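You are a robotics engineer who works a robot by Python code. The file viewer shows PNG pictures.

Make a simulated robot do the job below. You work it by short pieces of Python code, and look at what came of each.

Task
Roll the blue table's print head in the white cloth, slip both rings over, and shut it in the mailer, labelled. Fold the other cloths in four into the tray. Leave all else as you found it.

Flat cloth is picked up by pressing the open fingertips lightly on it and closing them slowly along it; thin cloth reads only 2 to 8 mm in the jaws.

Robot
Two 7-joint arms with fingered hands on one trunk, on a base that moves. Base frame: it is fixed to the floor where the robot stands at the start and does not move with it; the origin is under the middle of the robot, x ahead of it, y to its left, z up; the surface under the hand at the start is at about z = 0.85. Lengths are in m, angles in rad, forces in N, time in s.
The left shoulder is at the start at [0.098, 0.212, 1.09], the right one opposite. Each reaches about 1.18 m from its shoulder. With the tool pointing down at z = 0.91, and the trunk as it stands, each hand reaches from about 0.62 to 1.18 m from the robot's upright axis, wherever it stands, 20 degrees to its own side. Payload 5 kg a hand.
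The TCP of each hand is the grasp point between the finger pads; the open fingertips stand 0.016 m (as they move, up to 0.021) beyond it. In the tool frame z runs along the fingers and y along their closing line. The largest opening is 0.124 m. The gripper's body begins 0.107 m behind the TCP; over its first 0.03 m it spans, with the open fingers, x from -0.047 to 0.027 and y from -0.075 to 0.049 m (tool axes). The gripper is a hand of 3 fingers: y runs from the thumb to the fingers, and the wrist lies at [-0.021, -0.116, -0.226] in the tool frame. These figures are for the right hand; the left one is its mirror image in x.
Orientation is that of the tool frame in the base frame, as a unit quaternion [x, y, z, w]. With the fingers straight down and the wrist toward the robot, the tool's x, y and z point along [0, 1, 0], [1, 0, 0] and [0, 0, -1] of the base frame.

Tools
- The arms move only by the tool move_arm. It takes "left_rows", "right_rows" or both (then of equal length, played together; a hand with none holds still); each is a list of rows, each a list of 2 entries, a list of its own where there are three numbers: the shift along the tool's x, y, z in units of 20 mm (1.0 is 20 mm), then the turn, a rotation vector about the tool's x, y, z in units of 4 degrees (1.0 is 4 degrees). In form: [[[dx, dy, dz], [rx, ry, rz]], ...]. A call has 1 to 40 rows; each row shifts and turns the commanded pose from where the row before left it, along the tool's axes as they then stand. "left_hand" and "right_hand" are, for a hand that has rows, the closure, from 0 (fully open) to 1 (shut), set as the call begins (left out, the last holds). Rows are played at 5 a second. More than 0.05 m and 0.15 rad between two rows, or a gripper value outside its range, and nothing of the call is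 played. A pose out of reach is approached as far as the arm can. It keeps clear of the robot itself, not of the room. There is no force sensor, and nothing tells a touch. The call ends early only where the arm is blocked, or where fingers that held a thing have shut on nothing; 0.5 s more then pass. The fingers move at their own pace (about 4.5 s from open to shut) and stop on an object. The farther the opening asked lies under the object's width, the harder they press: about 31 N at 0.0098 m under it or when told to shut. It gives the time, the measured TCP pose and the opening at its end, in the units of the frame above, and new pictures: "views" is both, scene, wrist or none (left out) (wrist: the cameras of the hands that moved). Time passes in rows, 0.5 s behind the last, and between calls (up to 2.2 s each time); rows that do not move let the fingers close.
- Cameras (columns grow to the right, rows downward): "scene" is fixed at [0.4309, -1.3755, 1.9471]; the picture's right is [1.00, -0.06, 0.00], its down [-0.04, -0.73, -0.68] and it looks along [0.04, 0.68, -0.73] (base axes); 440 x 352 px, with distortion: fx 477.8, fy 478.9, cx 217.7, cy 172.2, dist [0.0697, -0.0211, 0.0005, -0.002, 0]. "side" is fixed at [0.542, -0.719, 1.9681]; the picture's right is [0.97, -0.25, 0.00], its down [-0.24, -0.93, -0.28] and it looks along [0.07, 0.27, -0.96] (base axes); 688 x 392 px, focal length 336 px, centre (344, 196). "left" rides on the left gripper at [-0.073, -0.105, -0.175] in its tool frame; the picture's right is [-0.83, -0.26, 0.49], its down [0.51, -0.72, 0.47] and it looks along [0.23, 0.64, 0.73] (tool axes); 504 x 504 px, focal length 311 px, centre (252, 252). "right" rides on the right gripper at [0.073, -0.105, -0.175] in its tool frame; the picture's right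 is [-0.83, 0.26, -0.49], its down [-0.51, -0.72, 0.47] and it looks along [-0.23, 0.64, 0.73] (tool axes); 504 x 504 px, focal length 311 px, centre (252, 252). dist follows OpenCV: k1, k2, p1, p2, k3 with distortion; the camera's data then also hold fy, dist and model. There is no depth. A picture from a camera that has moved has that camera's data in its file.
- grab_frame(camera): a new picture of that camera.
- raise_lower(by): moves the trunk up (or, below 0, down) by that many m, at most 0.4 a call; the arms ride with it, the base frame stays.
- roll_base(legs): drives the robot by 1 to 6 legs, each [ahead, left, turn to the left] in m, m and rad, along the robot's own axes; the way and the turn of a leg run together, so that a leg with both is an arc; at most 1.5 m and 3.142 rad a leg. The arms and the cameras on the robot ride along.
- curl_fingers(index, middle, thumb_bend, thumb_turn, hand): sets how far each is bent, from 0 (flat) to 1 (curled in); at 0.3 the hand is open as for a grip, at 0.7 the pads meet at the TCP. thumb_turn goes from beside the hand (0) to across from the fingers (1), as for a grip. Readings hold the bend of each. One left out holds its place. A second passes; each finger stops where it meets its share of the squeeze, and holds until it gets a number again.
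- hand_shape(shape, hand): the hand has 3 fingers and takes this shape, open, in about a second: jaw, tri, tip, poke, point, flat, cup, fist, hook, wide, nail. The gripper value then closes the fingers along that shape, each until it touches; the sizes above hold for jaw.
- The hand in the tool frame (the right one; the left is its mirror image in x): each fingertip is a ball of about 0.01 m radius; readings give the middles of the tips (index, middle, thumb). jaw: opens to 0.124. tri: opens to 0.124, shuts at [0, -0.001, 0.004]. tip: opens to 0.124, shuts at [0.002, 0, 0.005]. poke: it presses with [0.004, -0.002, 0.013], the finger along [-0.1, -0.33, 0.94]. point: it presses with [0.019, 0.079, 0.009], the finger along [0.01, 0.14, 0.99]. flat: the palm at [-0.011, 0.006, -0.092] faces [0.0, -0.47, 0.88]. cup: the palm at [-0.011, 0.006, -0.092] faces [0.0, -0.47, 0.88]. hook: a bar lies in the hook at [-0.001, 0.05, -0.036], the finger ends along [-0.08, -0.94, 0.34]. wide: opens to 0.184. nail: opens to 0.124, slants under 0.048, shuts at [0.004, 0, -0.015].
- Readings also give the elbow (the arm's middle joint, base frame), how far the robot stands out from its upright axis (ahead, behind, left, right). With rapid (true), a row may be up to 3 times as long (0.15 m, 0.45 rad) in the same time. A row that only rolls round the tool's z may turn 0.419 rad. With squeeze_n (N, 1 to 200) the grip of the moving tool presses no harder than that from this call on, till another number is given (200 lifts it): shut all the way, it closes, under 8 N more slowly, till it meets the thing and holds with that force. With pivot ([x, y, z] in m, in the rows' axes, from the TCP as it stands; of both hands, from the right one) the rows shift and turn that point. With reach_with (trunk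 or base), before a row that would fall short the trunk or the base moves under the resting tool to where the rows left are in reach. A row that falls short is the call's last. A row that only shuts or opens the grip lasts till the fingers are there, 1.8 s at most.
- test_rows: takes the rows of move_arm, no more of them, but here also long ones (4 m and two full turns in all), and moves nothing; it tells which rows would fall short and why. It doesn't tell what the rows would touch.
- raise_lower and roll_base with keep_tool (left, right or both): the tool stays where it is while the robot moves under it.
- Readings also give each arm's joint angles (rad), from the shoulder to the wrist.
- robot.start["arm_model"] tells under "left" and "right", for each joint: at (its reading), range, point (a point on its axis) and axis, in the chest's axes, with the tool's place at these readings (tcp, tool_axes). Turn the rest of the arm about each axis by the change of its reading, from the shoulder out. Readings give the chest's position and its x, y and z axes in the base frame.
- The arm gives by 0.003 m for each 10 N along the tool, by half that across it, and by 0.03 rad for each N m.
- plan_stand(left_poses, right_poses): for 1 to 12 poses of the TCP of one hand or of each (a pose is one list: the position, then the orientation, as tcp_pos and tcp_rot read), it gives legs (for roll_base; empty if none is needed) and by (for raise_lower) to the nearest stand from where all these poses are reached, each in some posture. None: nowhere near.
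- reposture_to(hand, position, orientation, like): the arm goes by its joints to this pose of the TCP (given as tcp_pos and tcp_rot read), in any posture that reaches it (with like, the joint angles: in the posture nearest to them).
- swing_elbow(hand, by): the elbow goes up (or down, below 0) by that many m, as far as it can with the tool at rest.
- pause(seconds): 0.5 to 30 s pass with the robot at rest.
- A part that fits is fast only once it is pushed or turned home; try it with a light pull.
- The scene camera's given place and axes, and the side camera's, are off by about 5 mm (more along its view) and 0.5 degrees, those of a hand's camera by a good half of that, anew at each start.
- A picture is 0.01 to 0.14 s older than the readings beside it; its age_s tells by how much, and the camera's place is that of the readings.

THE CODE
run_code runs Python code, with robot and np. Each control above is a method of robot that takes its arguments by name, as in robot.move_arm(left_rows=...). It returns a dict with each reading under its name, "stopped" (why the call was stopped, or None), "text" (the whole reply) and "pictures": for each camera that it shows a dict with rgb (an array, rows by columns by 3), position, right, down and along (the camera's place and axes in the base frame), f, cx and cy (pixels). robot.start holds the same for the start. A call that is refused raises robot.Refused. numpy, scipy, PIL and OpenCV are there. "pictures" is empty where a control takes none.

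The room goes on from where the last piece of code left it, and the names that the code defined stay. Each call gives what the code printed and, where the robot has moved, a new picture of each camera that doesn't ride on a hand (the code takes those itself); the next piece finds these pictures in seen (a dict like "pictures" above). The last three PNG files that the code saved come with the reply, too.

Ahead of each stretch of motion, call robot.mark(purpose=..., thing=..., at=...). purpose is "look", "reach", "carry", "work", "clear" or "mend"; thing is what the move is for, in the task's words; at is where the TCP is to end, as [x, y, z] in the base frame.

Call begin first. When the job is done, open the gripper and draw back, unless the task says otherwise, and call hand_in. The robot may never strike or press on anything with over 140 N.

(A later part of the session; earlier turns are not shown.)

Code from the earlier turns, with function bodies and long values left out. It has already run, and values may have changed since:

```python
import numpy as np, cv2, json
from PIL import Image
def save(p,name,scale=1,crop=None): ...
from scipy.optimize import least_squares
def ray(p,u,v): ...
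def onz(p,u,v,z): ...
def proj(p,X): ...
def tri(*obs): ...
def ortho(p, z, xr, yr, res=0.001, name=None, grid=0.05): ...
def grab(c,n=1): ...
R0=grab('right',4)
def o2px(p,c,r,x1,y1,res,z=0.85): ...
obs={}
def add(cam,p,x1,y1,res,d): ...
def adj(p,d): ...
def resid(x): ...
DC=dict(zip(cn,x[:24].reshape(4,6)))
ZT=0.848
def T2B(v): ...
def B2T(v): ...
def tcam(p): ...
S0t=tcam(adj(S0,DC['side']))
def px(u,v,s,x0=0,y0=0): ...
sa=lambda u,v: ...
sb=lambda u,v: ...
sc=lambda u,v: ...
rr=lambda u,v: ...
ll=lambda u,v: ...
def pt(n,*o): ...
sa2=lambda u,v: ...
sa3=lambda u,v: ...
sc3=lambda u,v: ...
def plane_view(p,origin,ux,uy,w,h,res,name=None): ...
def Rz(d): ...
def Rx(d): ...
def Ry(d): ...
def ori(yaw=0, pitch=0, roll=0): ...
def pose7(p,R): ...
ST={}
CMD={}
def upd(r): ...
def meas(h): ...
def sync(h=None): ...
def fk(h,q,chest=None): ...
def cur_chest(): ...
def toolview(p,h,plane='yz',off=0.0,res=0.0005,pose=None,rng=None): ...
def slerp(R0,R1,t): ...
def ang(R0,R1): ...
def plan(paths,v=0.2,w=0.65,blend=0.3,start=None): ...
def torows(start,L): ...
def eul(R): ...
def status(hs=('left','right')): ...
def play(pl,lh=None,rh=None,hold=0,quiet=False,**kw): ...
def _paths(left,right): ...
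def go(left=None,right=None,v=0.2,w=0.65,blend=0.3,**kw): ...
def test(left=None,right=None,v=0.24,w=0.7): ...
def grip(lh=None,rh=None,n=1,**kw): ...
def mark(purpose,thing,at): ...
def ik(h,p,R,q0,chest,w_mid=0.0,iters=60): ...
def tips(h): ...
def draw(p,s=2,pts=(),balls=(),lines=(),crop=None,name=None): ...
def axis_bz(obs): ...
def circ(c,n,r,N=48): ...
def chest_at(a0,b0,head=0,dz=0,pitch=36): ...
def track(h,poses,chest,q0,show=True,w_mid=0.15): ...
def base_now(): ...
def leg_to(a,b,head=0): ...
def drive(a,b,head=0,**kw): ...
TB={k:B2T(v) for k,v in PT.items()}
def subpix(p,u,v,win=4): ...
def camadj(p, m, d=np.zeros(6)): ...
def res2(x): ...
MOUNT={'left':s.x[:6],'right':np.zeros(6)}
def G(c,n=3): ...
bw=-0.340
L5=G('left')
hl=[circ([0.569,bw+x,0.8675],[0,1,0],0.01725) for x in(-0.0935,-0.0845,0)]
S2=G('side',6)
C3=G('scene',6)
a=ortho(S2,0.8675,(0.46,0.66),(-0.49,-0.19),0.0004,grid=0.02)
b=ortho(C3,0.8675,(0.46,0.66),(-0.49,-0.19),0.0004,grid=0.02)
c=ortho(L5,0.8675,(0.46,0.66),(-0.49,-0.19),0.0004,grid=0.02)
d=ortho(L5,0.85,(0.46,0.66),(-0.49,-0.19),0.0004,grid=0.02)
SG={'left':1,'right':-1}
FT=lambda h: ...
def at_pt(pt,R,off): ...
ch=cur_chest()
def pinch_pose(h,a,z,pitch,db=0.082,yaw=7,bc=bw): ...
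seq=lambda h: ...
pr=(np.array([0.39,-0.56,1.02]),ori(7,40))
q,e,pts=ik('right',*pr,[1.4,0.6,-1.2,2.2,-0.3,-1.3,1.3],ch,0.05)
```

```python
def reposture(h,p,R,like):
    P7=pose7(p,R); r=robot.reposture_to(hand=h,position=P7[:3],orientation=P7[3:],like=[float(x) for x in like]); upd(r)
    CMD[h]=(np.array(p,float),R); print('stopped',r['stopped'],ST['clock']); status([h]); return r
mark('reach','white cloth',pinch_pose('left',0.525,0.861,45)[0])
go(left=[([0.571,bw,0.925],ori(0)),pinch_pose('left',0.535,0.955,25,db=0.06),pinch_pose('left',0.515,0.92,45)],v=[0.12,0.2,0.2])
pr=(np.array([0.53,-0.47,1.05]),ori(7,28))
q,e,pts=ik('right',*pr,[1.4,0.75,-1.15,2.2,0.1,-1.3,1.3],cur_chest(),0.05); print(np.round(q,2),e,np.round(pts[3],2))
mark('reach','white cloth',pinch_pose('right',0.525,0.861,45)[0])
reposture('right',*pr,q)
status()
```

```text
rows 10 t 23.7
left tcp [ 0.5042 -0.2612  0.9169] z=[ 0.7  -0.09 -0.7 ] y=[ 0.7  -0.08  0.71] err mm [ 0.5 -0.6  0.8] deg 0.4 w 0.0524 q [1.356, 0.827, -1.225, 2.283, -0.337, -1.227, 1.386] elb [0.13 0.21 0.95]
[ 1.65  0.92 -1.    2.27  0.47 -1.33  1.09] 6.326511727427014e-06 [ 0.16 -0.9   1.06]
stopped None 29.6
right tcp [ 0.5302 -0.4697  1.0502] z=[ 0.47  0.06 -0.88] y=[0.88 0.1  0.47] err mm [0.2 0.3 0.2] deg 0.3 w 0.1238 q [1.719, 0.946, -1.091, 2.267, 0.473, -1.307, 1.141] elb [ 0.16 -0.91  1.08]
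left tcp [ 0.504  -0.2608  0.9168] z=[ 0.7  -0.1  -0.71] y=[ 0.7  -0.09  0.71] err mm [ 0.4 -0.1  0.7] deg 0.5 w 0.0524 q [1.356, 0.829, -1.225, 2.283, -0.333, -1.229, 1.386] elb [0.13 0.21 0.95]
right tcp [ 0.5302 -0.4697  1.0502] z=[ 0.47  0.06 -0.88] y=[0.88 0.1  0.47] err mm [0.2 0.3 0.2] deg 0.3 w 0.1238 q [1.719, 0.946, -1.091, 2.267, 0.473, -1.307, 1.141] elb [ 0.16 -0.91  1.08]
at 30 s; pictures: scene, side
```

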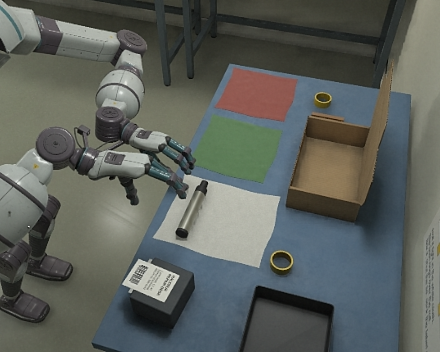

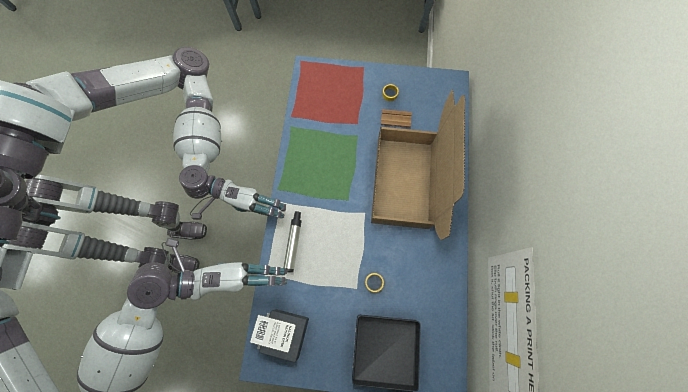

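```python
def curl(h,**kw):
    r=robot.curl_fingers(hand=h,**kw); upd(r); print(h,'curl',r['stopped'],ST[h+'_bend'],ST[h+'_fingertips'],ST[h+'_width']); return r
R1raw=tcam(grab('right',3)); tipsR1=tips('right')
curl('right',index=0.7,middle=0.7,thumb_bend=0.15)
curl('left',index=0.7,middle=0.7,thumb_bend=0.15)
test(right=[pinch_pose('right',0.515,0.92,45)])
draw(R1raw,2,pts=list(TB.values()),balls=[(X,0.009) for X in tipsR1],name='a.png')
```

```text
right curl None [0.66, 0.59, 0.11, 0.98] [[0.0084, 0.0135, 0.0051], [-0.0163, 0.0246, 0.0084], [-0.0011, -0.0872, -0.0039]] 0.0856
left curl None [0.7, 0.7, 0.34, 1.0] [[-0.0095, 0.0097, 0.0043], [0.0153, 0.01, 0.0047], [0.0071, -0.081, -0.0016]] 0.0778
test(4 rows, step 1): every row is in reach
right fingertips at the last pose, as now bent (base frame): [[0.338, -0.563, 0.92], [0.333, -0.587, 0.92], [0.264, -0.555, 0.858]]
at 32 s; pictures: scene, side, a.png
```

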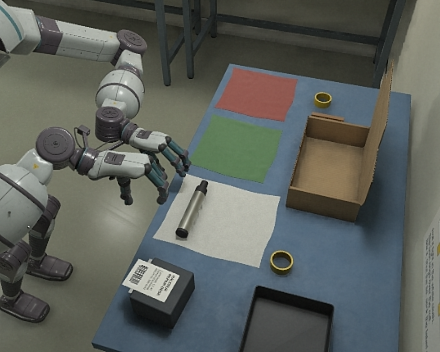

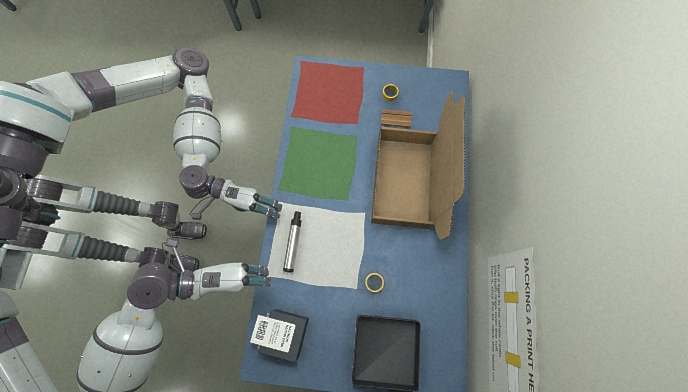

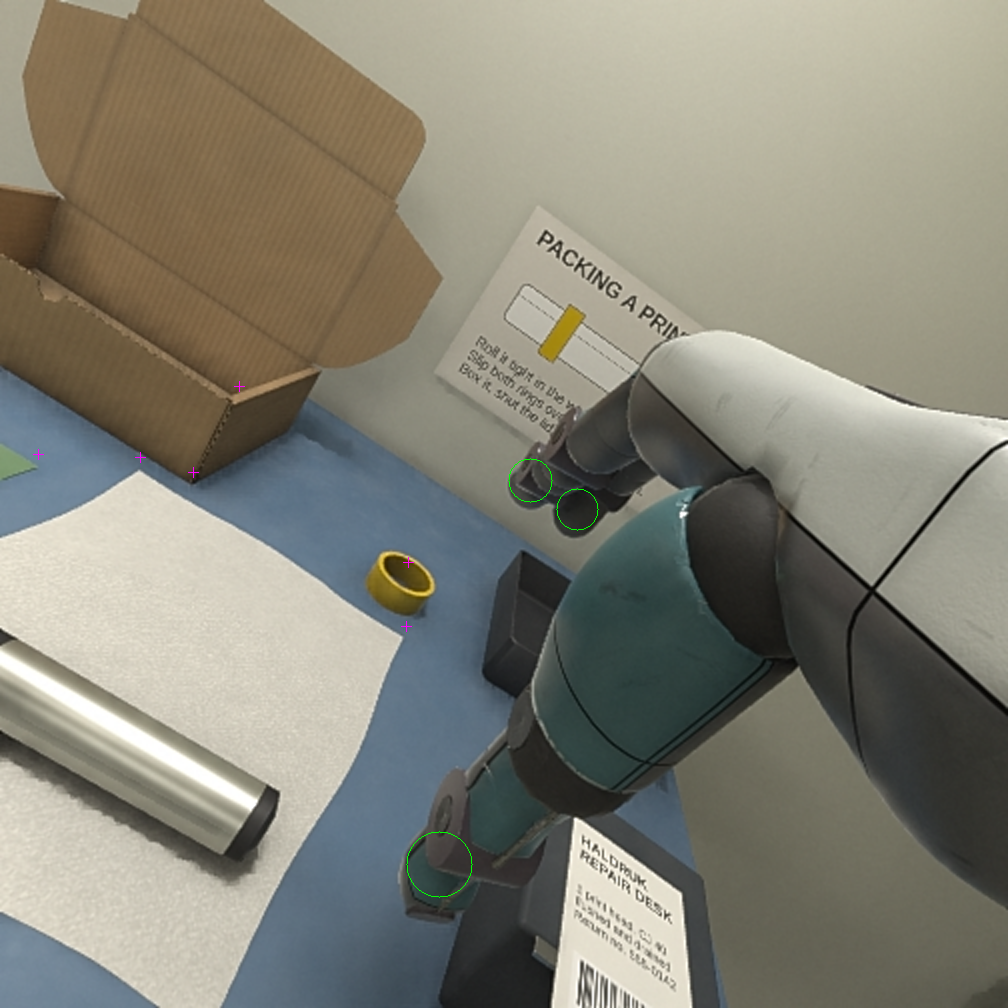

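```python
go(left=[pinch_pose('left',0.517,0.90,45),pinch_pose('left',0.522,0.885,45)],right=[pinch_pose('right',0.517,0.92,45),pinch_pose('right',0.522,0.885,45)],v=[0.2,0.1])
for h in('left','right'): print(h,ST[h+'_bend'],ST[h+'_fingertips']); print(np.round(tips(h),4))
L6=G('left'); R2raw=tcam(grab('right',3))
edge=[[np.array([0.468,b,ZT]) for b in np.linspace(-0.55,-0.15,9)]]
draw(L6,2,pts=list(TB.values()),balls=[(X,0.009) for X in np.r_[tips('left'),tips('right')]],lines=edge,name='a.png')
draw(R2raw,2,pts=list(TB.values()),balls=[(X,0.009) for X in np.r_[tips('left'),tips('right')]],lines=edge,name='b.png')
```

```text
rows 7 t 34.1
left tcp [ 0.5112 -0.2604  0.8817] z=[ 0.7  -0.09 -0.71] y=[ 0.7  -0.09  0.71] err mm [0.6 0.2 0.6] deg 0.3 w 0.0822 q [1.311, 0.819, -1.241, 2.225, -0.405, -1.18, 1.426] elb [0.12 0.21 0.94]
right tcp [ 0.5106 -0.4191  0.8802] z=[ 0.7   0.08 -0.71] y=[0.7  0.08 0.71] err mm [-0.   0.3 -0.9] deg 0.2 w 0.0822 q [1.332, 0.866, -1.267, 2.236, -0.4, -1.173, 1.459] elb [ 0.12 -0.88  0.96]
left [0.7, 0.7, 0.13, 1.0] [[-0.0097, 0.0094, 0.0046], [0.0153, 0.01, 0.0047], [0.0077, -0.0862, -0.0037]]
[[ 0.5198 -0.2713  0.8851]
 [ 0.5235 -0.2465  0.8854]
 [ 0.4492 -0.245   0.8232]]
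right [0.7, 0.7, 0.1, 0.98] [[0.0081, 0.0094, 0.0042], [-0.0161, 0.0091, 0.0051], [-0.0011, -0.0872, -0.0039]]
[[ 0.5192 -0.4099  0.8839]
 [ 0.5225 -0.4339  0.883 ]
 [ 0.4467 -0.4279  0.8214]]
at 34 s; pictures: scene, side, a.png, b.png
```

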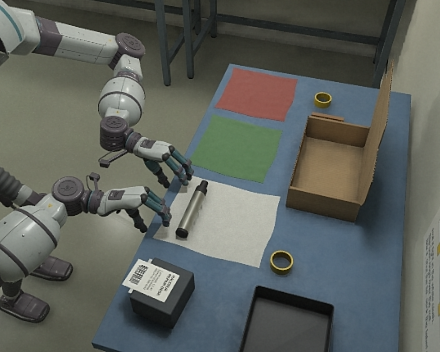

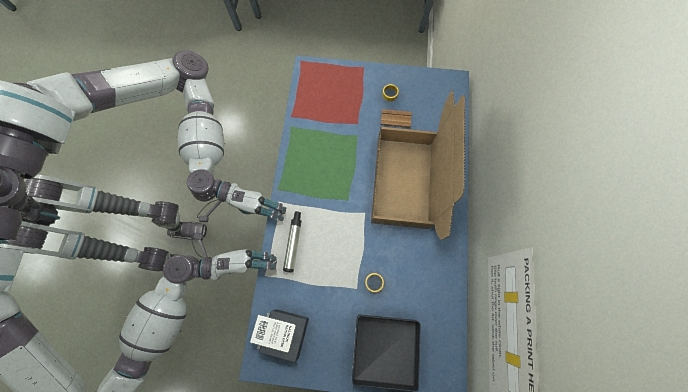

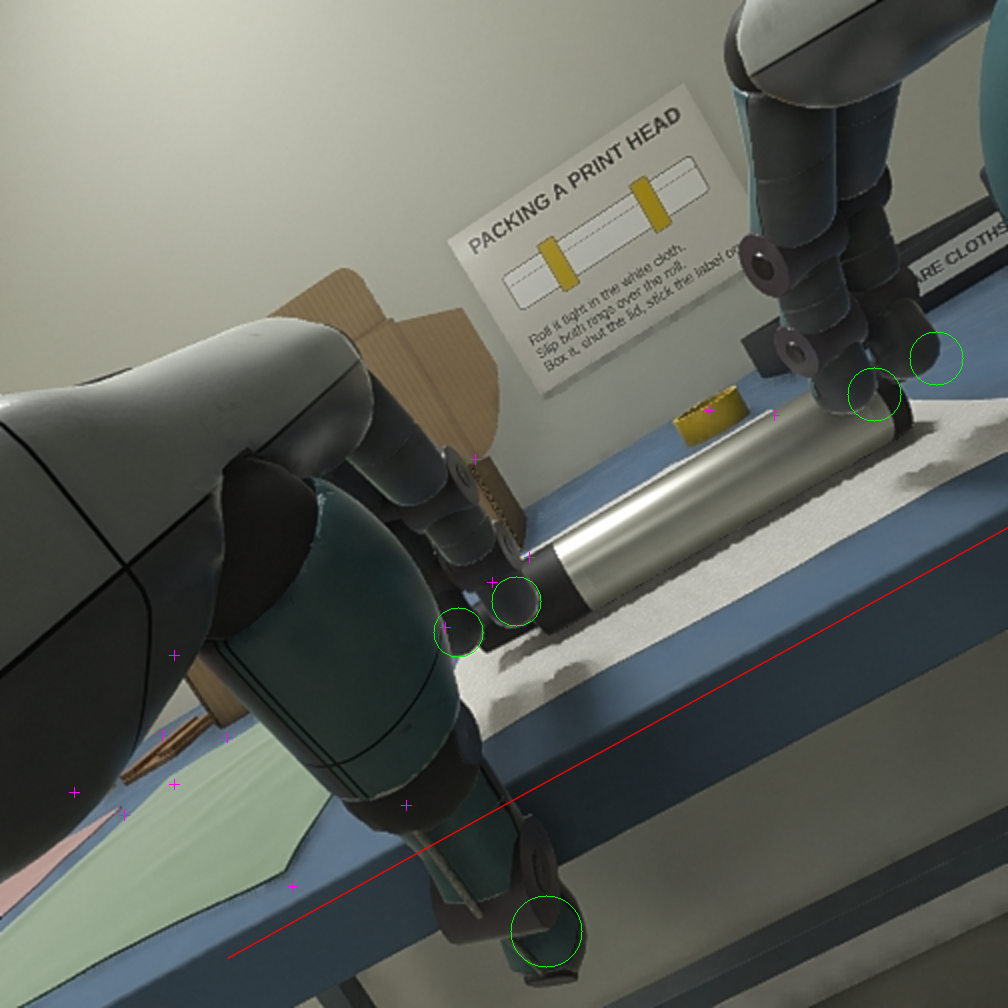

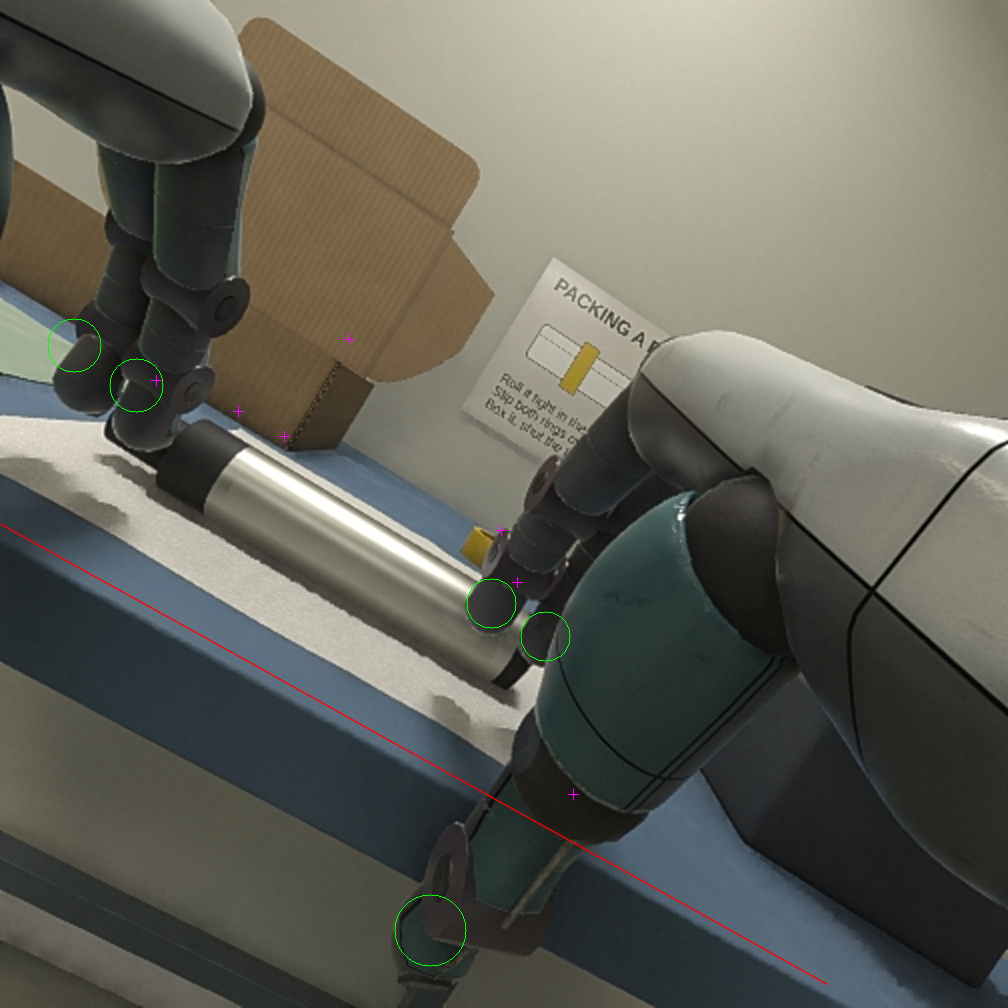

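```python
TB['bNRt']=np.array([0.8228,-0.2478,0.9355])
def edge_pts(p,P0,P1,n=12,half=12,sign=1):
    # strongest brightness step across the projected line
    g=cv2.GaussianBlur(p['rgb'].astype(np.float32),(0,0),0.8); out=[]
    a,b=proj(p,P0),proj(p,P1); t=(b-a)/np.linalg.norm(b-a); nrm=np.array([-t[1],t[0]])
    if nrm[1]<0: nrm=-nrm
    for s in np.linspace(0,1,n):
        c=a+(b-a)*s; k=np.arange(-half,half+.01,0.25); uv=(c+k[:,None]*nrm).astype(np.float32)
        v=cv2.remap(g,uv[None,:,0],uv[None,:,1],cv2.INTER_LINEAR)[0]
        blue=(v[:,2]>v[:,0]*1.25); d=np.gradient(v.sum(1))*sign*-1
        ok=np.convolve(blue.astype(float),np.ones(13)/13,'same')>0.99; d[~ok]=-1e3
        i=np.argmax(d)
        if d[i]>1: out.append(uv[i])
    return np.array(out)
eL=np.r_[edge_pts(L6,[0.468,-0.40,ZT],[0.468,-0.30,ZT],10,18),edge_pts(L6,[0.468,-0.19,ZT],[0.468,-0.12,ZT],6,18)]
eR=np.r_[edge_pts(R2raw,[0.468,-0.40,ZT],[0.468,-0.27,ZT],12),edge_pts(R2raw,[0.468,-0.47,ZT],[0.468,-0.57,ZT],8)]
# table edge from the side camera
eS=np.array([onz(S0t,*uv,ZT) for uv in []])
im=ortho(S0t,ZT,(0.44,0.49),(-0.40,0.35),0.0005,grid=0).astype(float); prof=im[...,2]-im[...,0]
for c0 in range(0,1500,300):
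    pr_=prof[:,c0:c0+300].mean(1); th=(pr_[5:20].mean()+pr_[-20:].mean())/2; i=np.where(pr_>th)[0].max(); print('edge a',0.35-(c0+150)*0.0005,0.49-(i+0.5)*0.0005)
def linedist(q,uv,P0,P1):
    a,b=proj(q,P0),proj(q,P1); t=(b-a)/np.linalg.norm(b-a); return (uv-a)@np.array([-t[1],t[0]])
EA=0.4685
def fit_view(p,pts,edge=None,sp=0.004,sr=0.004):
    def f(d):
        q=camadj(p,np.zeros(6),d); r=list(d[:3]/sp)+list(d[3:]/sr)
        for k,uv in pts.items(): r+=list(proj(q,TB[k])-uv)
        if edge is not None: r+=list(linedist(q,edge,[EA,-0.5,ZT],[EA,-0.2,ZT])/2)
        return np.array(r)
    s=least_squares(f,np.zeros(6),loss='soft_l1'); return s.x,s.cost
def tcp_off(p,d,X): return d[:3]+np.cross(d[3:],X-p['position'])
d,c=fit_view(L6,{k:px(*v,2) for k,v in dict(gNR=(286,872),rFR=(120,809),ringB=(706,405),wFR=(772,410),wFL=(521,557),bNRt=(468,463)).items()},eL)
print('left',np.round(d*1000,1),c,np.round(tcp_off(L6,d,meas('left')[0])*1000,1)); dL=d
rv={'R0':(tcam(R0),{k:obs[k]['right'] for k in obs if 'right' in obs[k]},None),
    'R1':(R1raw,{k:px(*v,2) for k,v in dict(gFR=(37,467),wFL=(139,471),bNRb=(193,483),bNRt=(231,398),wFR=(403,637),ringB=(406,571)).items()},None),
    'R2':(R2raw,{k:px(*v,2) for k,v in dict(bNRb=(289,450),bNRt=(338,360)).items()},eR)}
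tr=tips('right')
def res3(x):
    m=x[:6]; r=list(m[:3]/0.003)+list(m[3:]/0.005)
    for i,n in enumerate(rv):
        d=x[6+6*i:12+6*i]; r+=list(d[:3]/0.003)+list(d[3:]/0.004); q=camadj(rv[n][0],m,d)
        for k,uv in rv[n][1].items(): r+=list(proj(q,TB[k])-uv)
        if rv[n][2] is not None: r+=list(linedist(q,rv[n][2],[EA,-0.5,ZT],[EA,-0.2,ZT])/2)
    r+=list(proj(camadj(R2raw,m),tr[0])-px(492,606,2)); r+=list(proj(camadj(R1raw,m),tipsR1[1])-px(575,514,2))
    return np.array(r)
s=least_squares(res3,np.zeros(24),loss='soft_l1'); print(np.round(s.x.reshape(-1,6)*1000,1),s.cost)
MOUNT['right']=s.x[:6]; dR=s.x[18:24]; print('right',np.round(tcp_off(R2raw,dR,meas('right')[0])*1000,1))
qL=camadj(L6,np.zeros(6),dL); qR=camadj(R2raw,MOUNT['right'],dR)
tl=tips('left')+tcp_off(L6,dL,meas('left')[0]); trr=tr+tcp_off(R2raw,dR,meas('right')[0])
edge=[[np.array([EA,b,ZT]) for b in np.linspace(-0.55,-0.15,9)]]
draw(qL,2,pts=list(TB.values()),balls=[(X,0.009) for X in np.r_[tl,trr]],lines=edge,name='a.png')
draw(qR,2,pts=list(TB.values()),balls=[(X,0.009) for X in np.r_[tl,trr]],lines=edge,name='b.png')
```

```text
edge a 0.27499999999999997 0.46925
edge a 0.12499999999999997 0.46875
edge a -0.025000000000000022 0.46825
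edge a -0.17500000000000004 0.46725
edge a -0.32500000000000007 0.46725
left [ 0.2  1.2 -4.  -1.7  2.5 -0.7] 25.45467797059907 [ 0.1  1.  -4.6]
[[-0.1 -0.6 -2.7  5.5  0.5  3.5]
 [-1.1 -0.6 -2.7 -1.4  1.7 -0.2]
 [ 1.6  0.5  3.4  0.5 -2.8  0.7]
 [-1.5  3.   3.7  2.2 -3.   2. ]] 12.765935037109605
right [-1.2  3.5  4.2]
at 34 s; pictures: a.png, b.png
```

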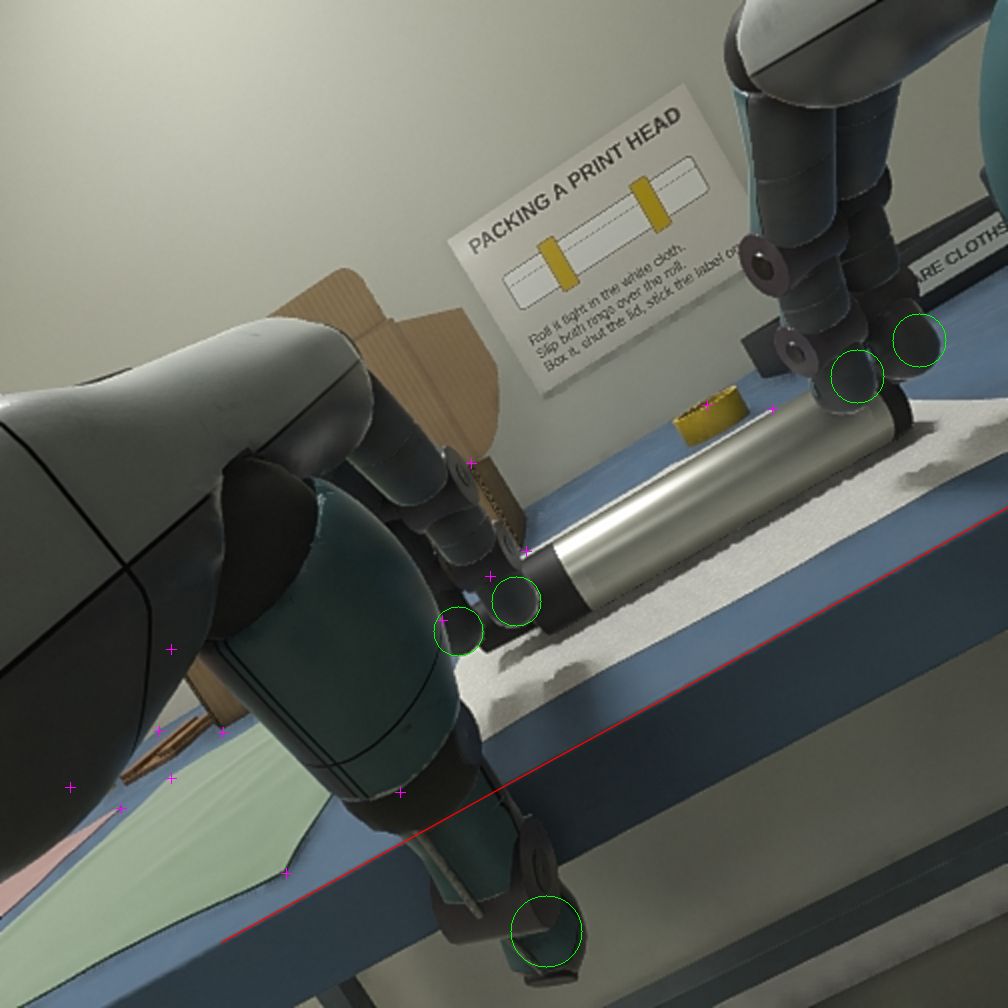

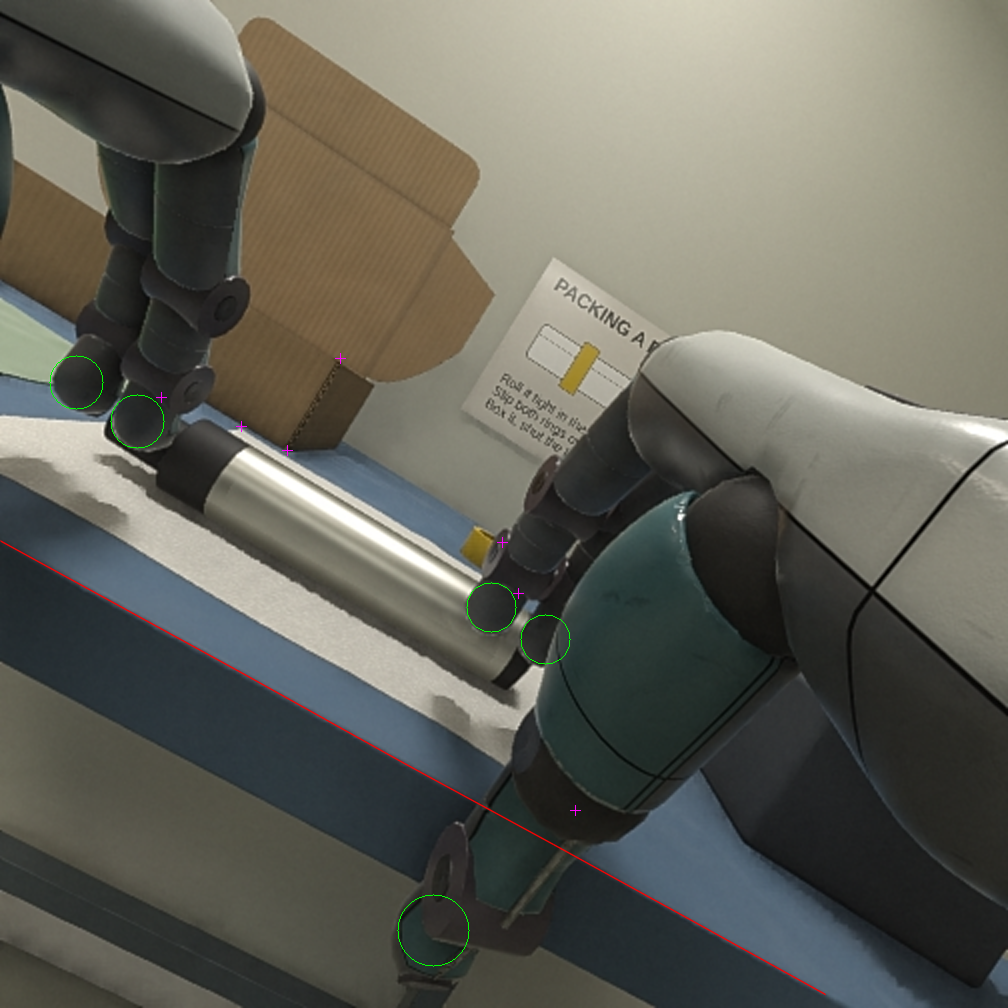

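```python
OFF={'left':np.array([0.0,0.001,-0.0046]),'right':np.array([-0.0012,0.0035,0.0042])}
def pp(h,a,z,pitch,**kw):
    p,R=pinch_pose(h,a,z,pitch,**kw); return p-OFF[h],R
def both(f): return dict(left=f('left'),right=f('right'))
A0={'left':0.527,'right':0.523}
go(**both(lambda h:[pp(h,A0[h],0.859,45)]),v=0.04)
for h in('left','right'): print(h,ST[h+'_bend'],ST[h+'_fingertips']); print(np.round(tips(h)+OFF[h],4))
def GH(h,n=2):
    p=G(h,n); p['position']=p['position']+OFF[h]; return p
def two(name='a.png',s=2,crop=None,**kw):
    global PL,PR
    PL=GH('left'); PR=GH('right')
    Image.fromarray(np.hstack([draw(PL,s,crop=crop,**kw),draw(PR,s,crop=crop and (504-crop[2],crop[1],504-crop[0],crop[3]),**kw)])).save(name)
two(s=3,crop=(200,130,504,430))
```

```text
rows 6 t 35.7
left tcp [ 0.5162 -0.2616  0.8604] z=[ 0.7  -0.09 -0.71] y=[ 0.7  -0.09  0.71] err mm [0.5 0.  0.7] deg 0.3 w 0.0822 q [1.3, 0.81, -1.26, 2.189, -0.442, -1.159, 1.456] elb [0.12 0.2  0.93]
right tcp [ 0.5118 -0.4234  0.8525] z=[ 0.7   0.08 -0.71] y=[0.7  0.09 0.71] err mm [-1.1 -0.5  1.6] deg 0.2 w 0.0822 q [1.306, 0.866, -1.286, 2.199, -0.456, -1.145, 1.499] elb [ 0.11 -0.88  0.95]
left [0.7, 0.7, 0.13, 1.0] [[-0.0097, 0.0094, 0.0046], [0.0153, 0.01, 0.0047], [0.0077, -0.0862, -0.0037]]
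[[ 0.5248 -0.2714  0.8592]
 [ 0.5284 -0.2467  0.8595]
 [ 0.4541 -0.2452  0.7973]]
right [0.7, 0.69, 0.1, 0.98] [[0.0081, 0.0094, 0.0042], [-0.0164, 0.0109, 0.0049], [-0.0011, -0.0872, -0.0039]]
[[ 0.5192 -0.4107  0.8604]
 [ 0.5236 -0.4348  0.861 ]
 [ 0.4467 -0.4287  0.7978]]
at 36 s; pictures: scene, side, a.png
```

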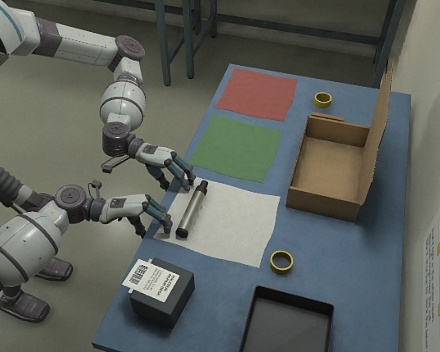

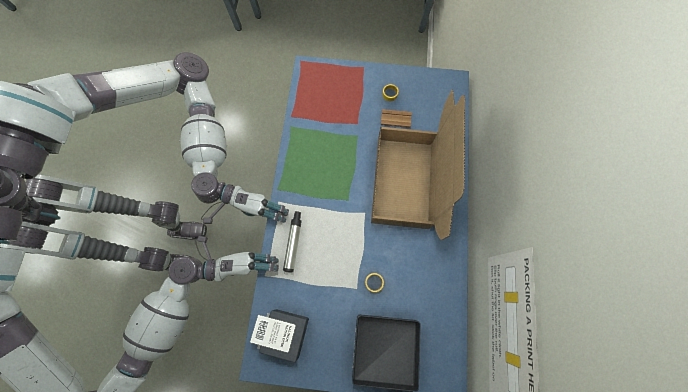

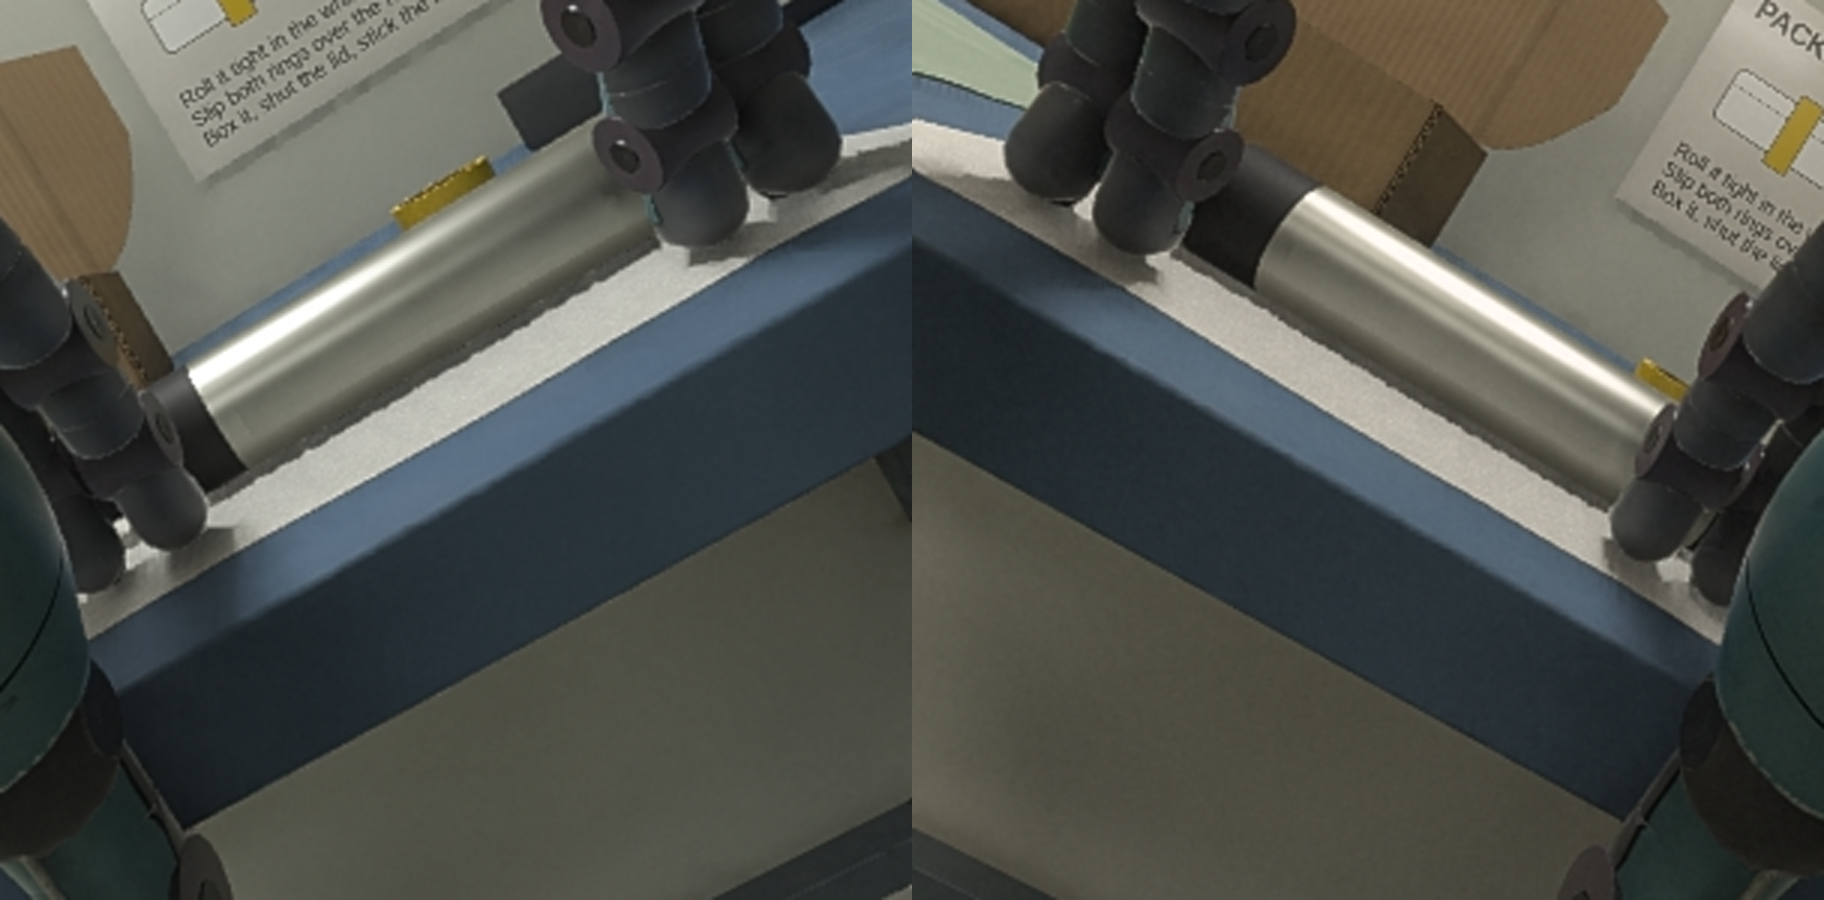

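```python
Z0={'left':0.856,'right':0.8598}
mark('work','white cloth',pp('left',0.471,0.857,45)[0])
go(**both(lambda h:[pp(h,A0[h],Z0[h],45)]),v=0.04,blend=0)
for h in('left','right'): print(h,ST[h+'_bend'],ST[h+'_fingertips']); print(np.round(tips(h)+OFF[h],4))
```

```text
rows 1 t 36.1
left tcp [ 0.5155 -0.2616  0.8591] z=[ 0.7  -0.09 -0.7 ] y=[ 0.7  -0.09  0.71] err mm [-0.1  0.   2.4] deg 0.4 w 0.0822 q [1.295, 0.81, -1.26, 2.189, -0.447, -1.157, 1.457] elb [0.12 0.2  0.93]
right tcp [ 0.512  -0.4232  0.8526] z=[ 0.7   0.08 -0.71] y=[0.7  0.09 0.71] err mm [-0.8 -0.3  0.9] deg 0.2 w 0.0822 q [1.306, 0.866, -1.286, 2.199, -0.454, -1.145, 1.497] elb [ 0.11 -0.88  0.95]
left [0.7, 0.69, 0.13, 1.0] [[-0.0097, 0.0094, 0.0046], [0.0156, 0.0099, 0.005], [0.0077, -0.0862, -0.0037]]
[[ 0.5241 -0.2715  0.858 ]
 [ 0.5279 -0.2464  0.858 ]
 [ 0.4537 -0.2453  0.7958]]
right [0.7, 0.69, 0.1, 0.98] [[0.0081, 0.0094, 0.0042], [-0.0154, 0.0102, 0.0049], [-0.0011, -0.0872, -0.0039]]
[[ 0.5194 -0.4105  0.8605]
 [ 0.5233 -0.4337  0.8606]
 [ 0.447  -0.4285  0.7979]]
at 36 s; pictures: scene, side
```

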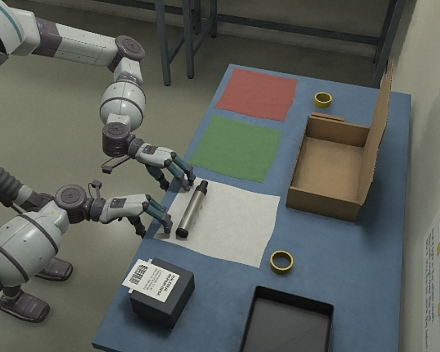

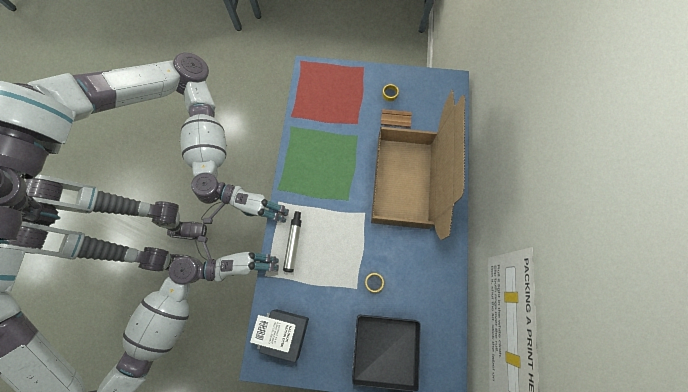

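```python
go(**both(lambda h:[pp(h,0.475,Z0[h],52)]),v=0.03,blend=0.6)
for h in('left','right'): print(h,ST[h+'_bend'],ST[h+'_fingertips']); print(np.round(tips(h)+OFF[h],4))
two(s=2)
S=G('side',4); ortho(S,0.85,(0.40,0.82),(-0.52,-0.16),0.0005,'b.png',grid=0.02)
```

```text
rows 12 t 38.8
left tcp [ 0.465  -0.2618  0.8563] z=[ 0.79 -0.1  -0.61] y=[ 0.61 -0.07  0.79] err mm [ 0.8 -0.1  0.9] deg 0.5 w 0.0834 q [1.182, 0.833, -1.286, 2.26, -0.712, -1.197, 1.536] elb [0.09 0.21 0.91]
right tcp [ 0.4647 -0.4226  0.851 ] z=[ 0.78  0.09 -0.62] y=[0.61 0.07 0.79] err mm [-0.7  0.2  0.6] deg 0.1 w 0.0822 q [1.199, 0.892, -1.311, 2.267, -0.71, -1.183, 1.581] elb [ 0.08 -0.89  0.93]
left [0.69, 0.68, 0.13, 1.0] [[-0.0088, 0.0113, 0.0058], [0.0149, 0.0119, 0.0054], [0.0077, -0.0862, -0.0037]]
[[ 0.4753 -0.271   0.8572]
 [ 0.4783 -0.2475  0.8578]
 [ 0.4109 -0.2466  0.7856]]
right [0.7, 0.69, 0.1, 0.98] [[0.0081, 0.0094, 0.0042], [-0.0154, 0.0102, 0.0049], [-0.0011, -0.0872, -0.0039]]
[[ 0.4715 -0.41    0.86  ]
 [ 0.4754 -0.4332  0.8602]
 [ 0.4072 -0.4271  0.789 ]]
at 39 s; pictures: scene, side, b.png
```

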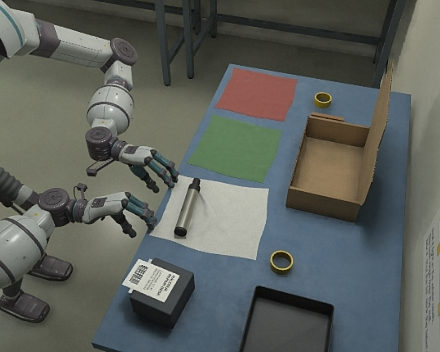

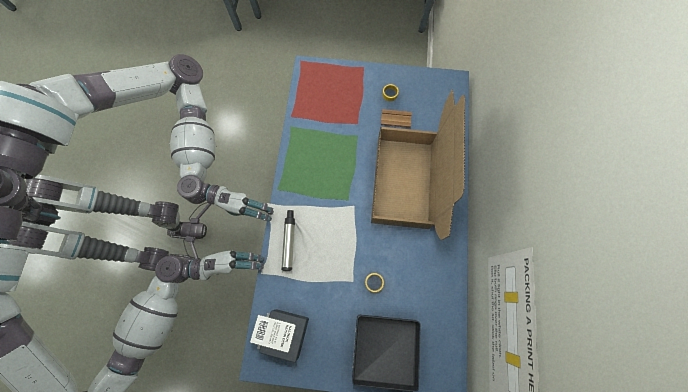

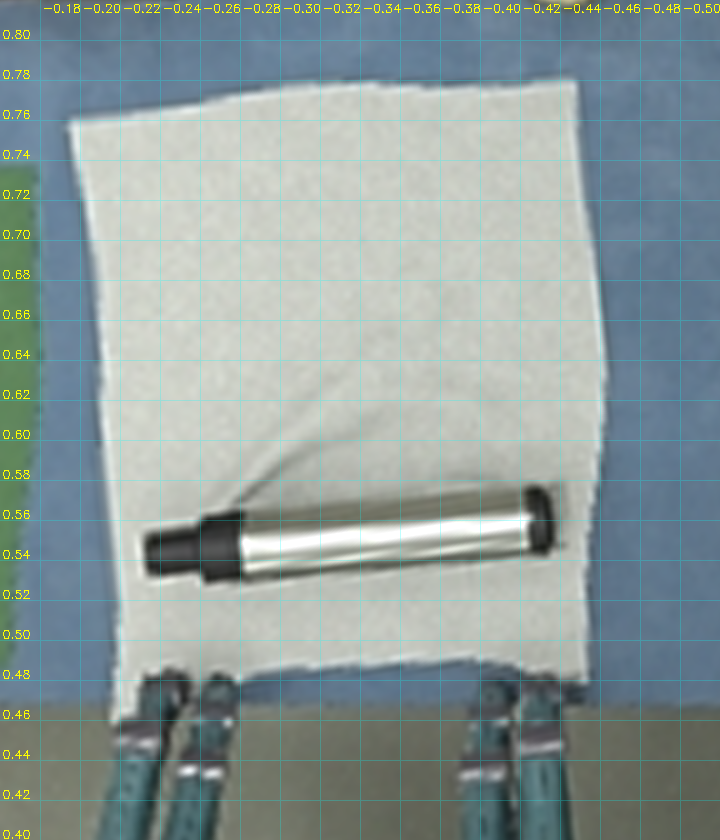

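```python
two(s=3,crop=(200,130,504,430))
C=G('scene',6); save(C,'c.png',8,(130,165,280,270))
```

```text
at 39 s; pictures: a.png, c.png
```

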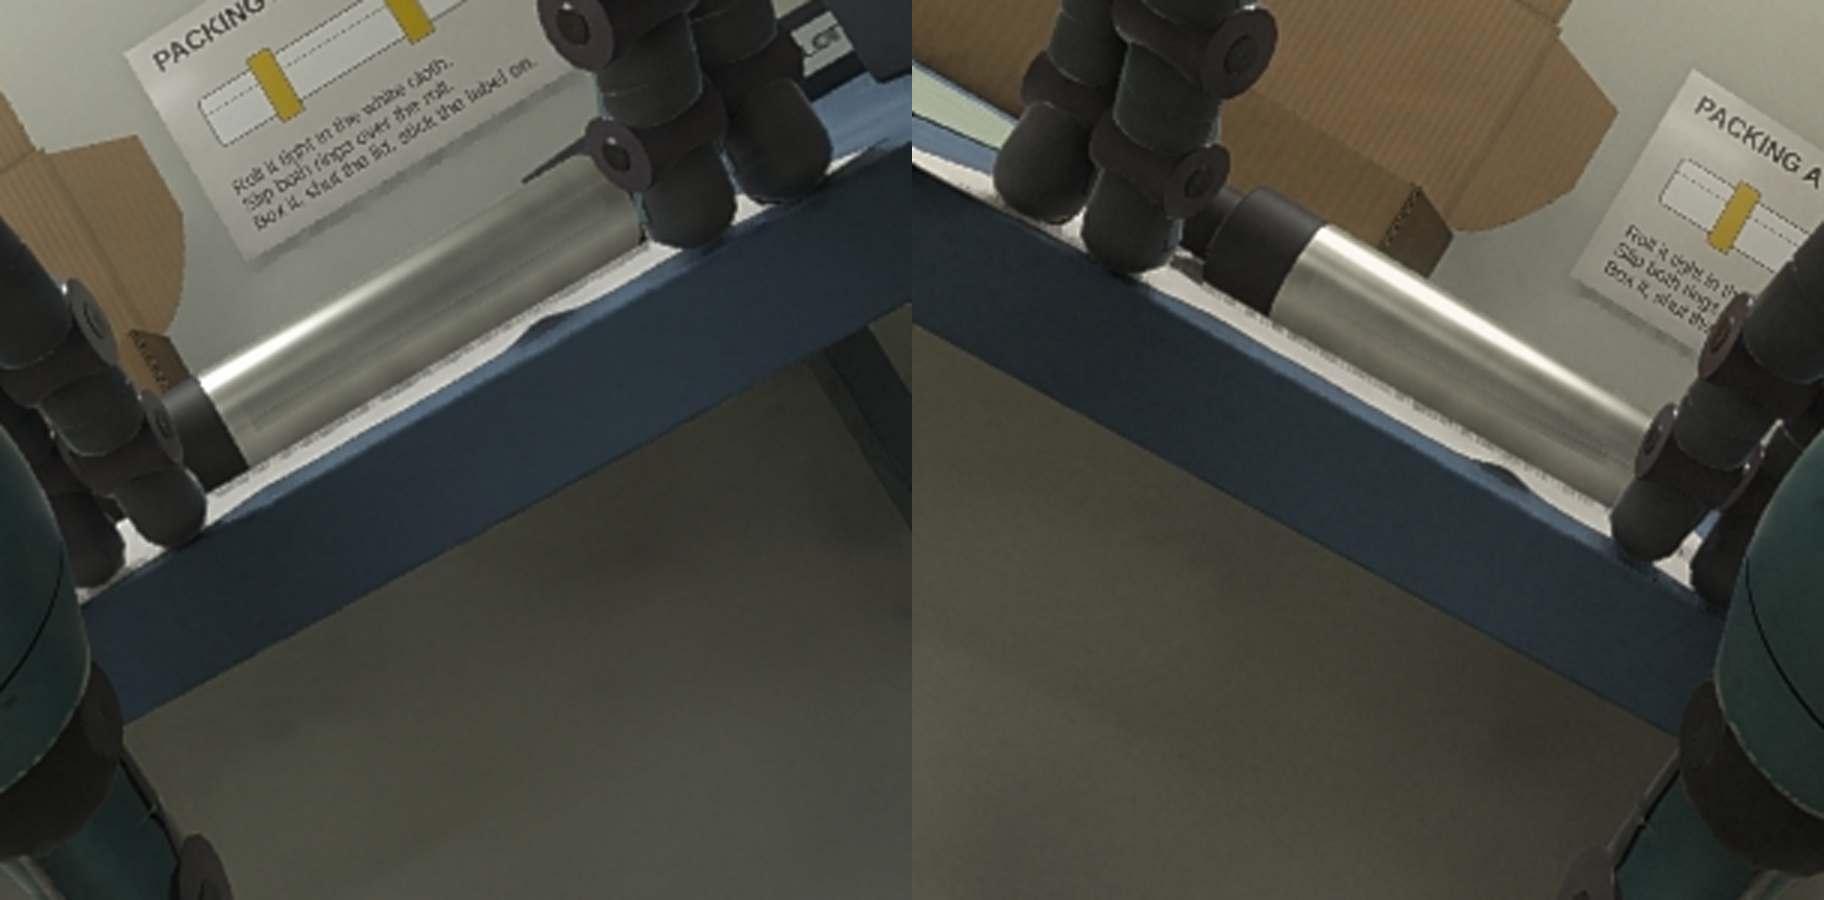

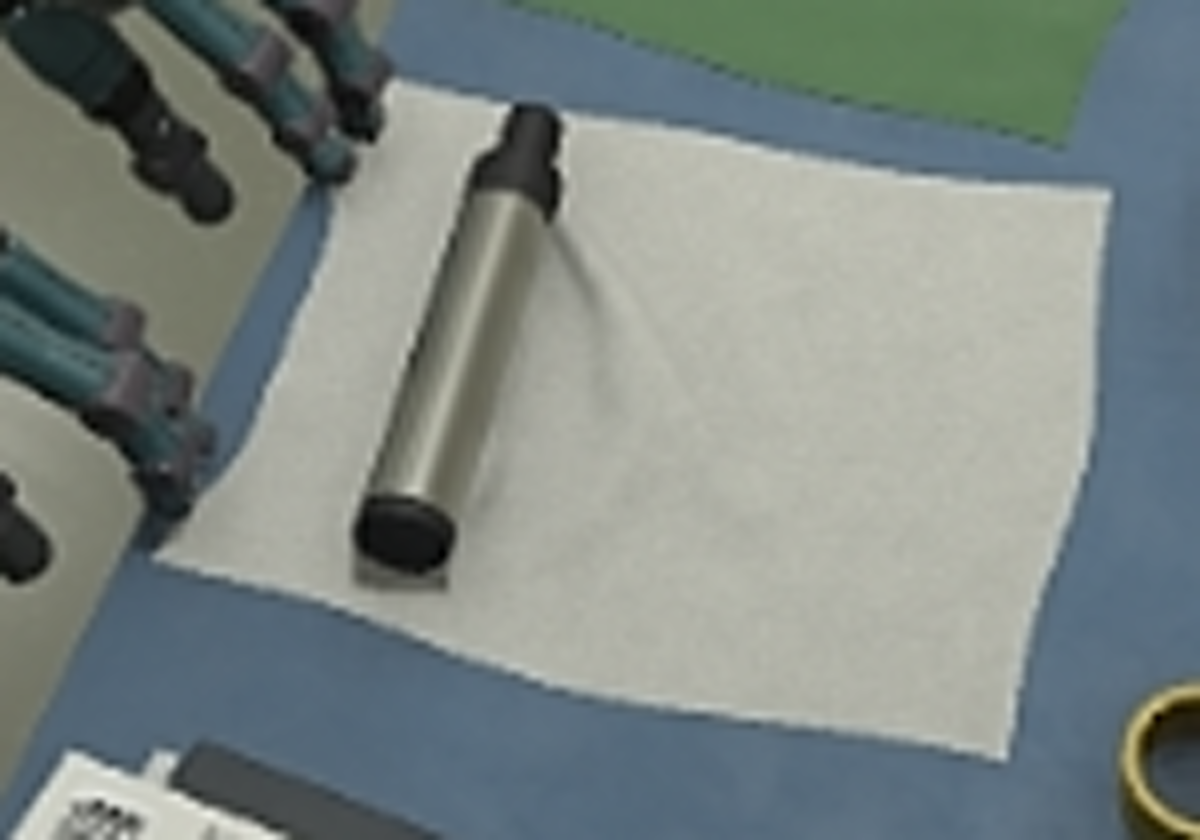

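```python
A1={'left':0.502,'right':0.513}; Z1={'left':0.8535,'right':0.8562}
mark('mend','white cloth',pp('left',0.473,0.856,52)[0])
go(**both(lambda h:[pp(h,0.478,0.874,52),pp(h,A1[h],0.874,50),pp(h,A1[h],Z1[h],50)]),v=[0.08,0.1,0.04],blend=0.2)
for h in('left','right'): print(h,ST[h+'_bend'],ST[h+'_fingertips']); print(np.round(tips(h)+OFF[h],4))
go(**both(lambda h:[pp(h,0.472,Z1[h]+0.0005,52)]),v=0.025,blend=0.4)
for h in('left','right'): print(h,ST[h+'_bend'],ST[h+'_fingertips']); print(np.round(tips(h)+OFF[h],4))
two(s=3,crop=(200,130,504,430))
S=G('side',4); ortho(S,0.85,(0.40,0.82),(-0.52,-0.16),0.0005,'b.png',grid=0.02)
```

```text
rows 7 t 40.7
left tcp [ 0.4905 -0.2615  0.8568] z=[ 0.77 -0.09 -0.64] y=[ 0.63 -0.08  0.77] err mm [-0.5  0.2  3.5] deg 0.6 w 0.0822 q [1.23, 0.82, -1.281, 2.218, -0.628, -1.175, 1.518] elb [0.1  0.21 0.92]
right tcp [ 0.5023 -0.4225  0.8502] z=[ 0.76  0.09 -0.64] y=[0.63 0.08 0.77] err mm [-0.9  0.3  3. ] deg 0.4 w 0.0826 q [1.243, 0.866, -1.285, 2.196, -0.628, -1.134, 1.569] elb [ 0.1  -0.88  0.93]
left [0.69, 0.68, 0.19, 1.0] [[-0.0088, 0.0113, 0.0058], [0.0149, 0.0119, 0.0054], [0.0084, -0.0853, -0.0038]]
[[ 0.501  -0.2707  0.8572]
 [ 0.504  -0.2472  0.858 ]
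 [ 0.4348 -0.2452  0.7887]]
right [0.7, 0.68, 0.1, 0.98] [[0.0076, 0.0116, 0.0047], [-0.0154, 0.0121, 0.0059], [-0.0011, -0.0872, -0.0039]]
[[ 0.5111 -0.4102  0.8603]
 [ 0.5151 -0.4328  0.8599]
 [ 0.443  -0.4271  0.7897]]
rows 11 t 43.2
left tcp [ 0.4626 -0.2618  0.8558] z=[ 0.79 -0.1  -0.61] y=[ 0.6  -0.07  0.79] err mm [ 1.4 -0.1  2.4] deg 0.6 w 0.084 q [1.175, 0.833, -1.286, 2.26, -0.721, -1.197, 1.538] elb [0.08 0.21 0.91]
right tcp [ 0.4622 -0.4225  0.8493] z=[ 0.78  0.1  -0.61] y=[0.61 0.08 0.79] err mm [-0.2  0.3  2. ] deg 0.2 w 0.084 q [1.183, 0.892, -1.306, 2.264, -0.728, -1.178, 1.585] elb [ 0.08 -0.89  0.93]
left [0.68, 0.67, 0.17, 1.0] [[-0.0092, 0.0117, 0.0045], [0.0159, 0.0127, 0.0061], [0.0081, -0.0864, -0.0037]]
[[ 0.472  -0.2712  0.8578]
 [ 0.477  -0.2465  0.8575]
 [ 0.4084 -0.2462  0.7849]]
right [0.68, 0.67, 0.1, 0.98] [[0.0083, 0.0116, 0.0051], [-0.0154, 0.0121, 0.0059], [-0.0011, -0.0872, -0.0039]]
[[ 0.471  -0.4094  0.8595]
 [ 0.4748 -0.4328  0.8594]
 [ 0.405  -0.4271  0.787 ]]
at 43 s; pictures: scene, side, a.png, b.png
```

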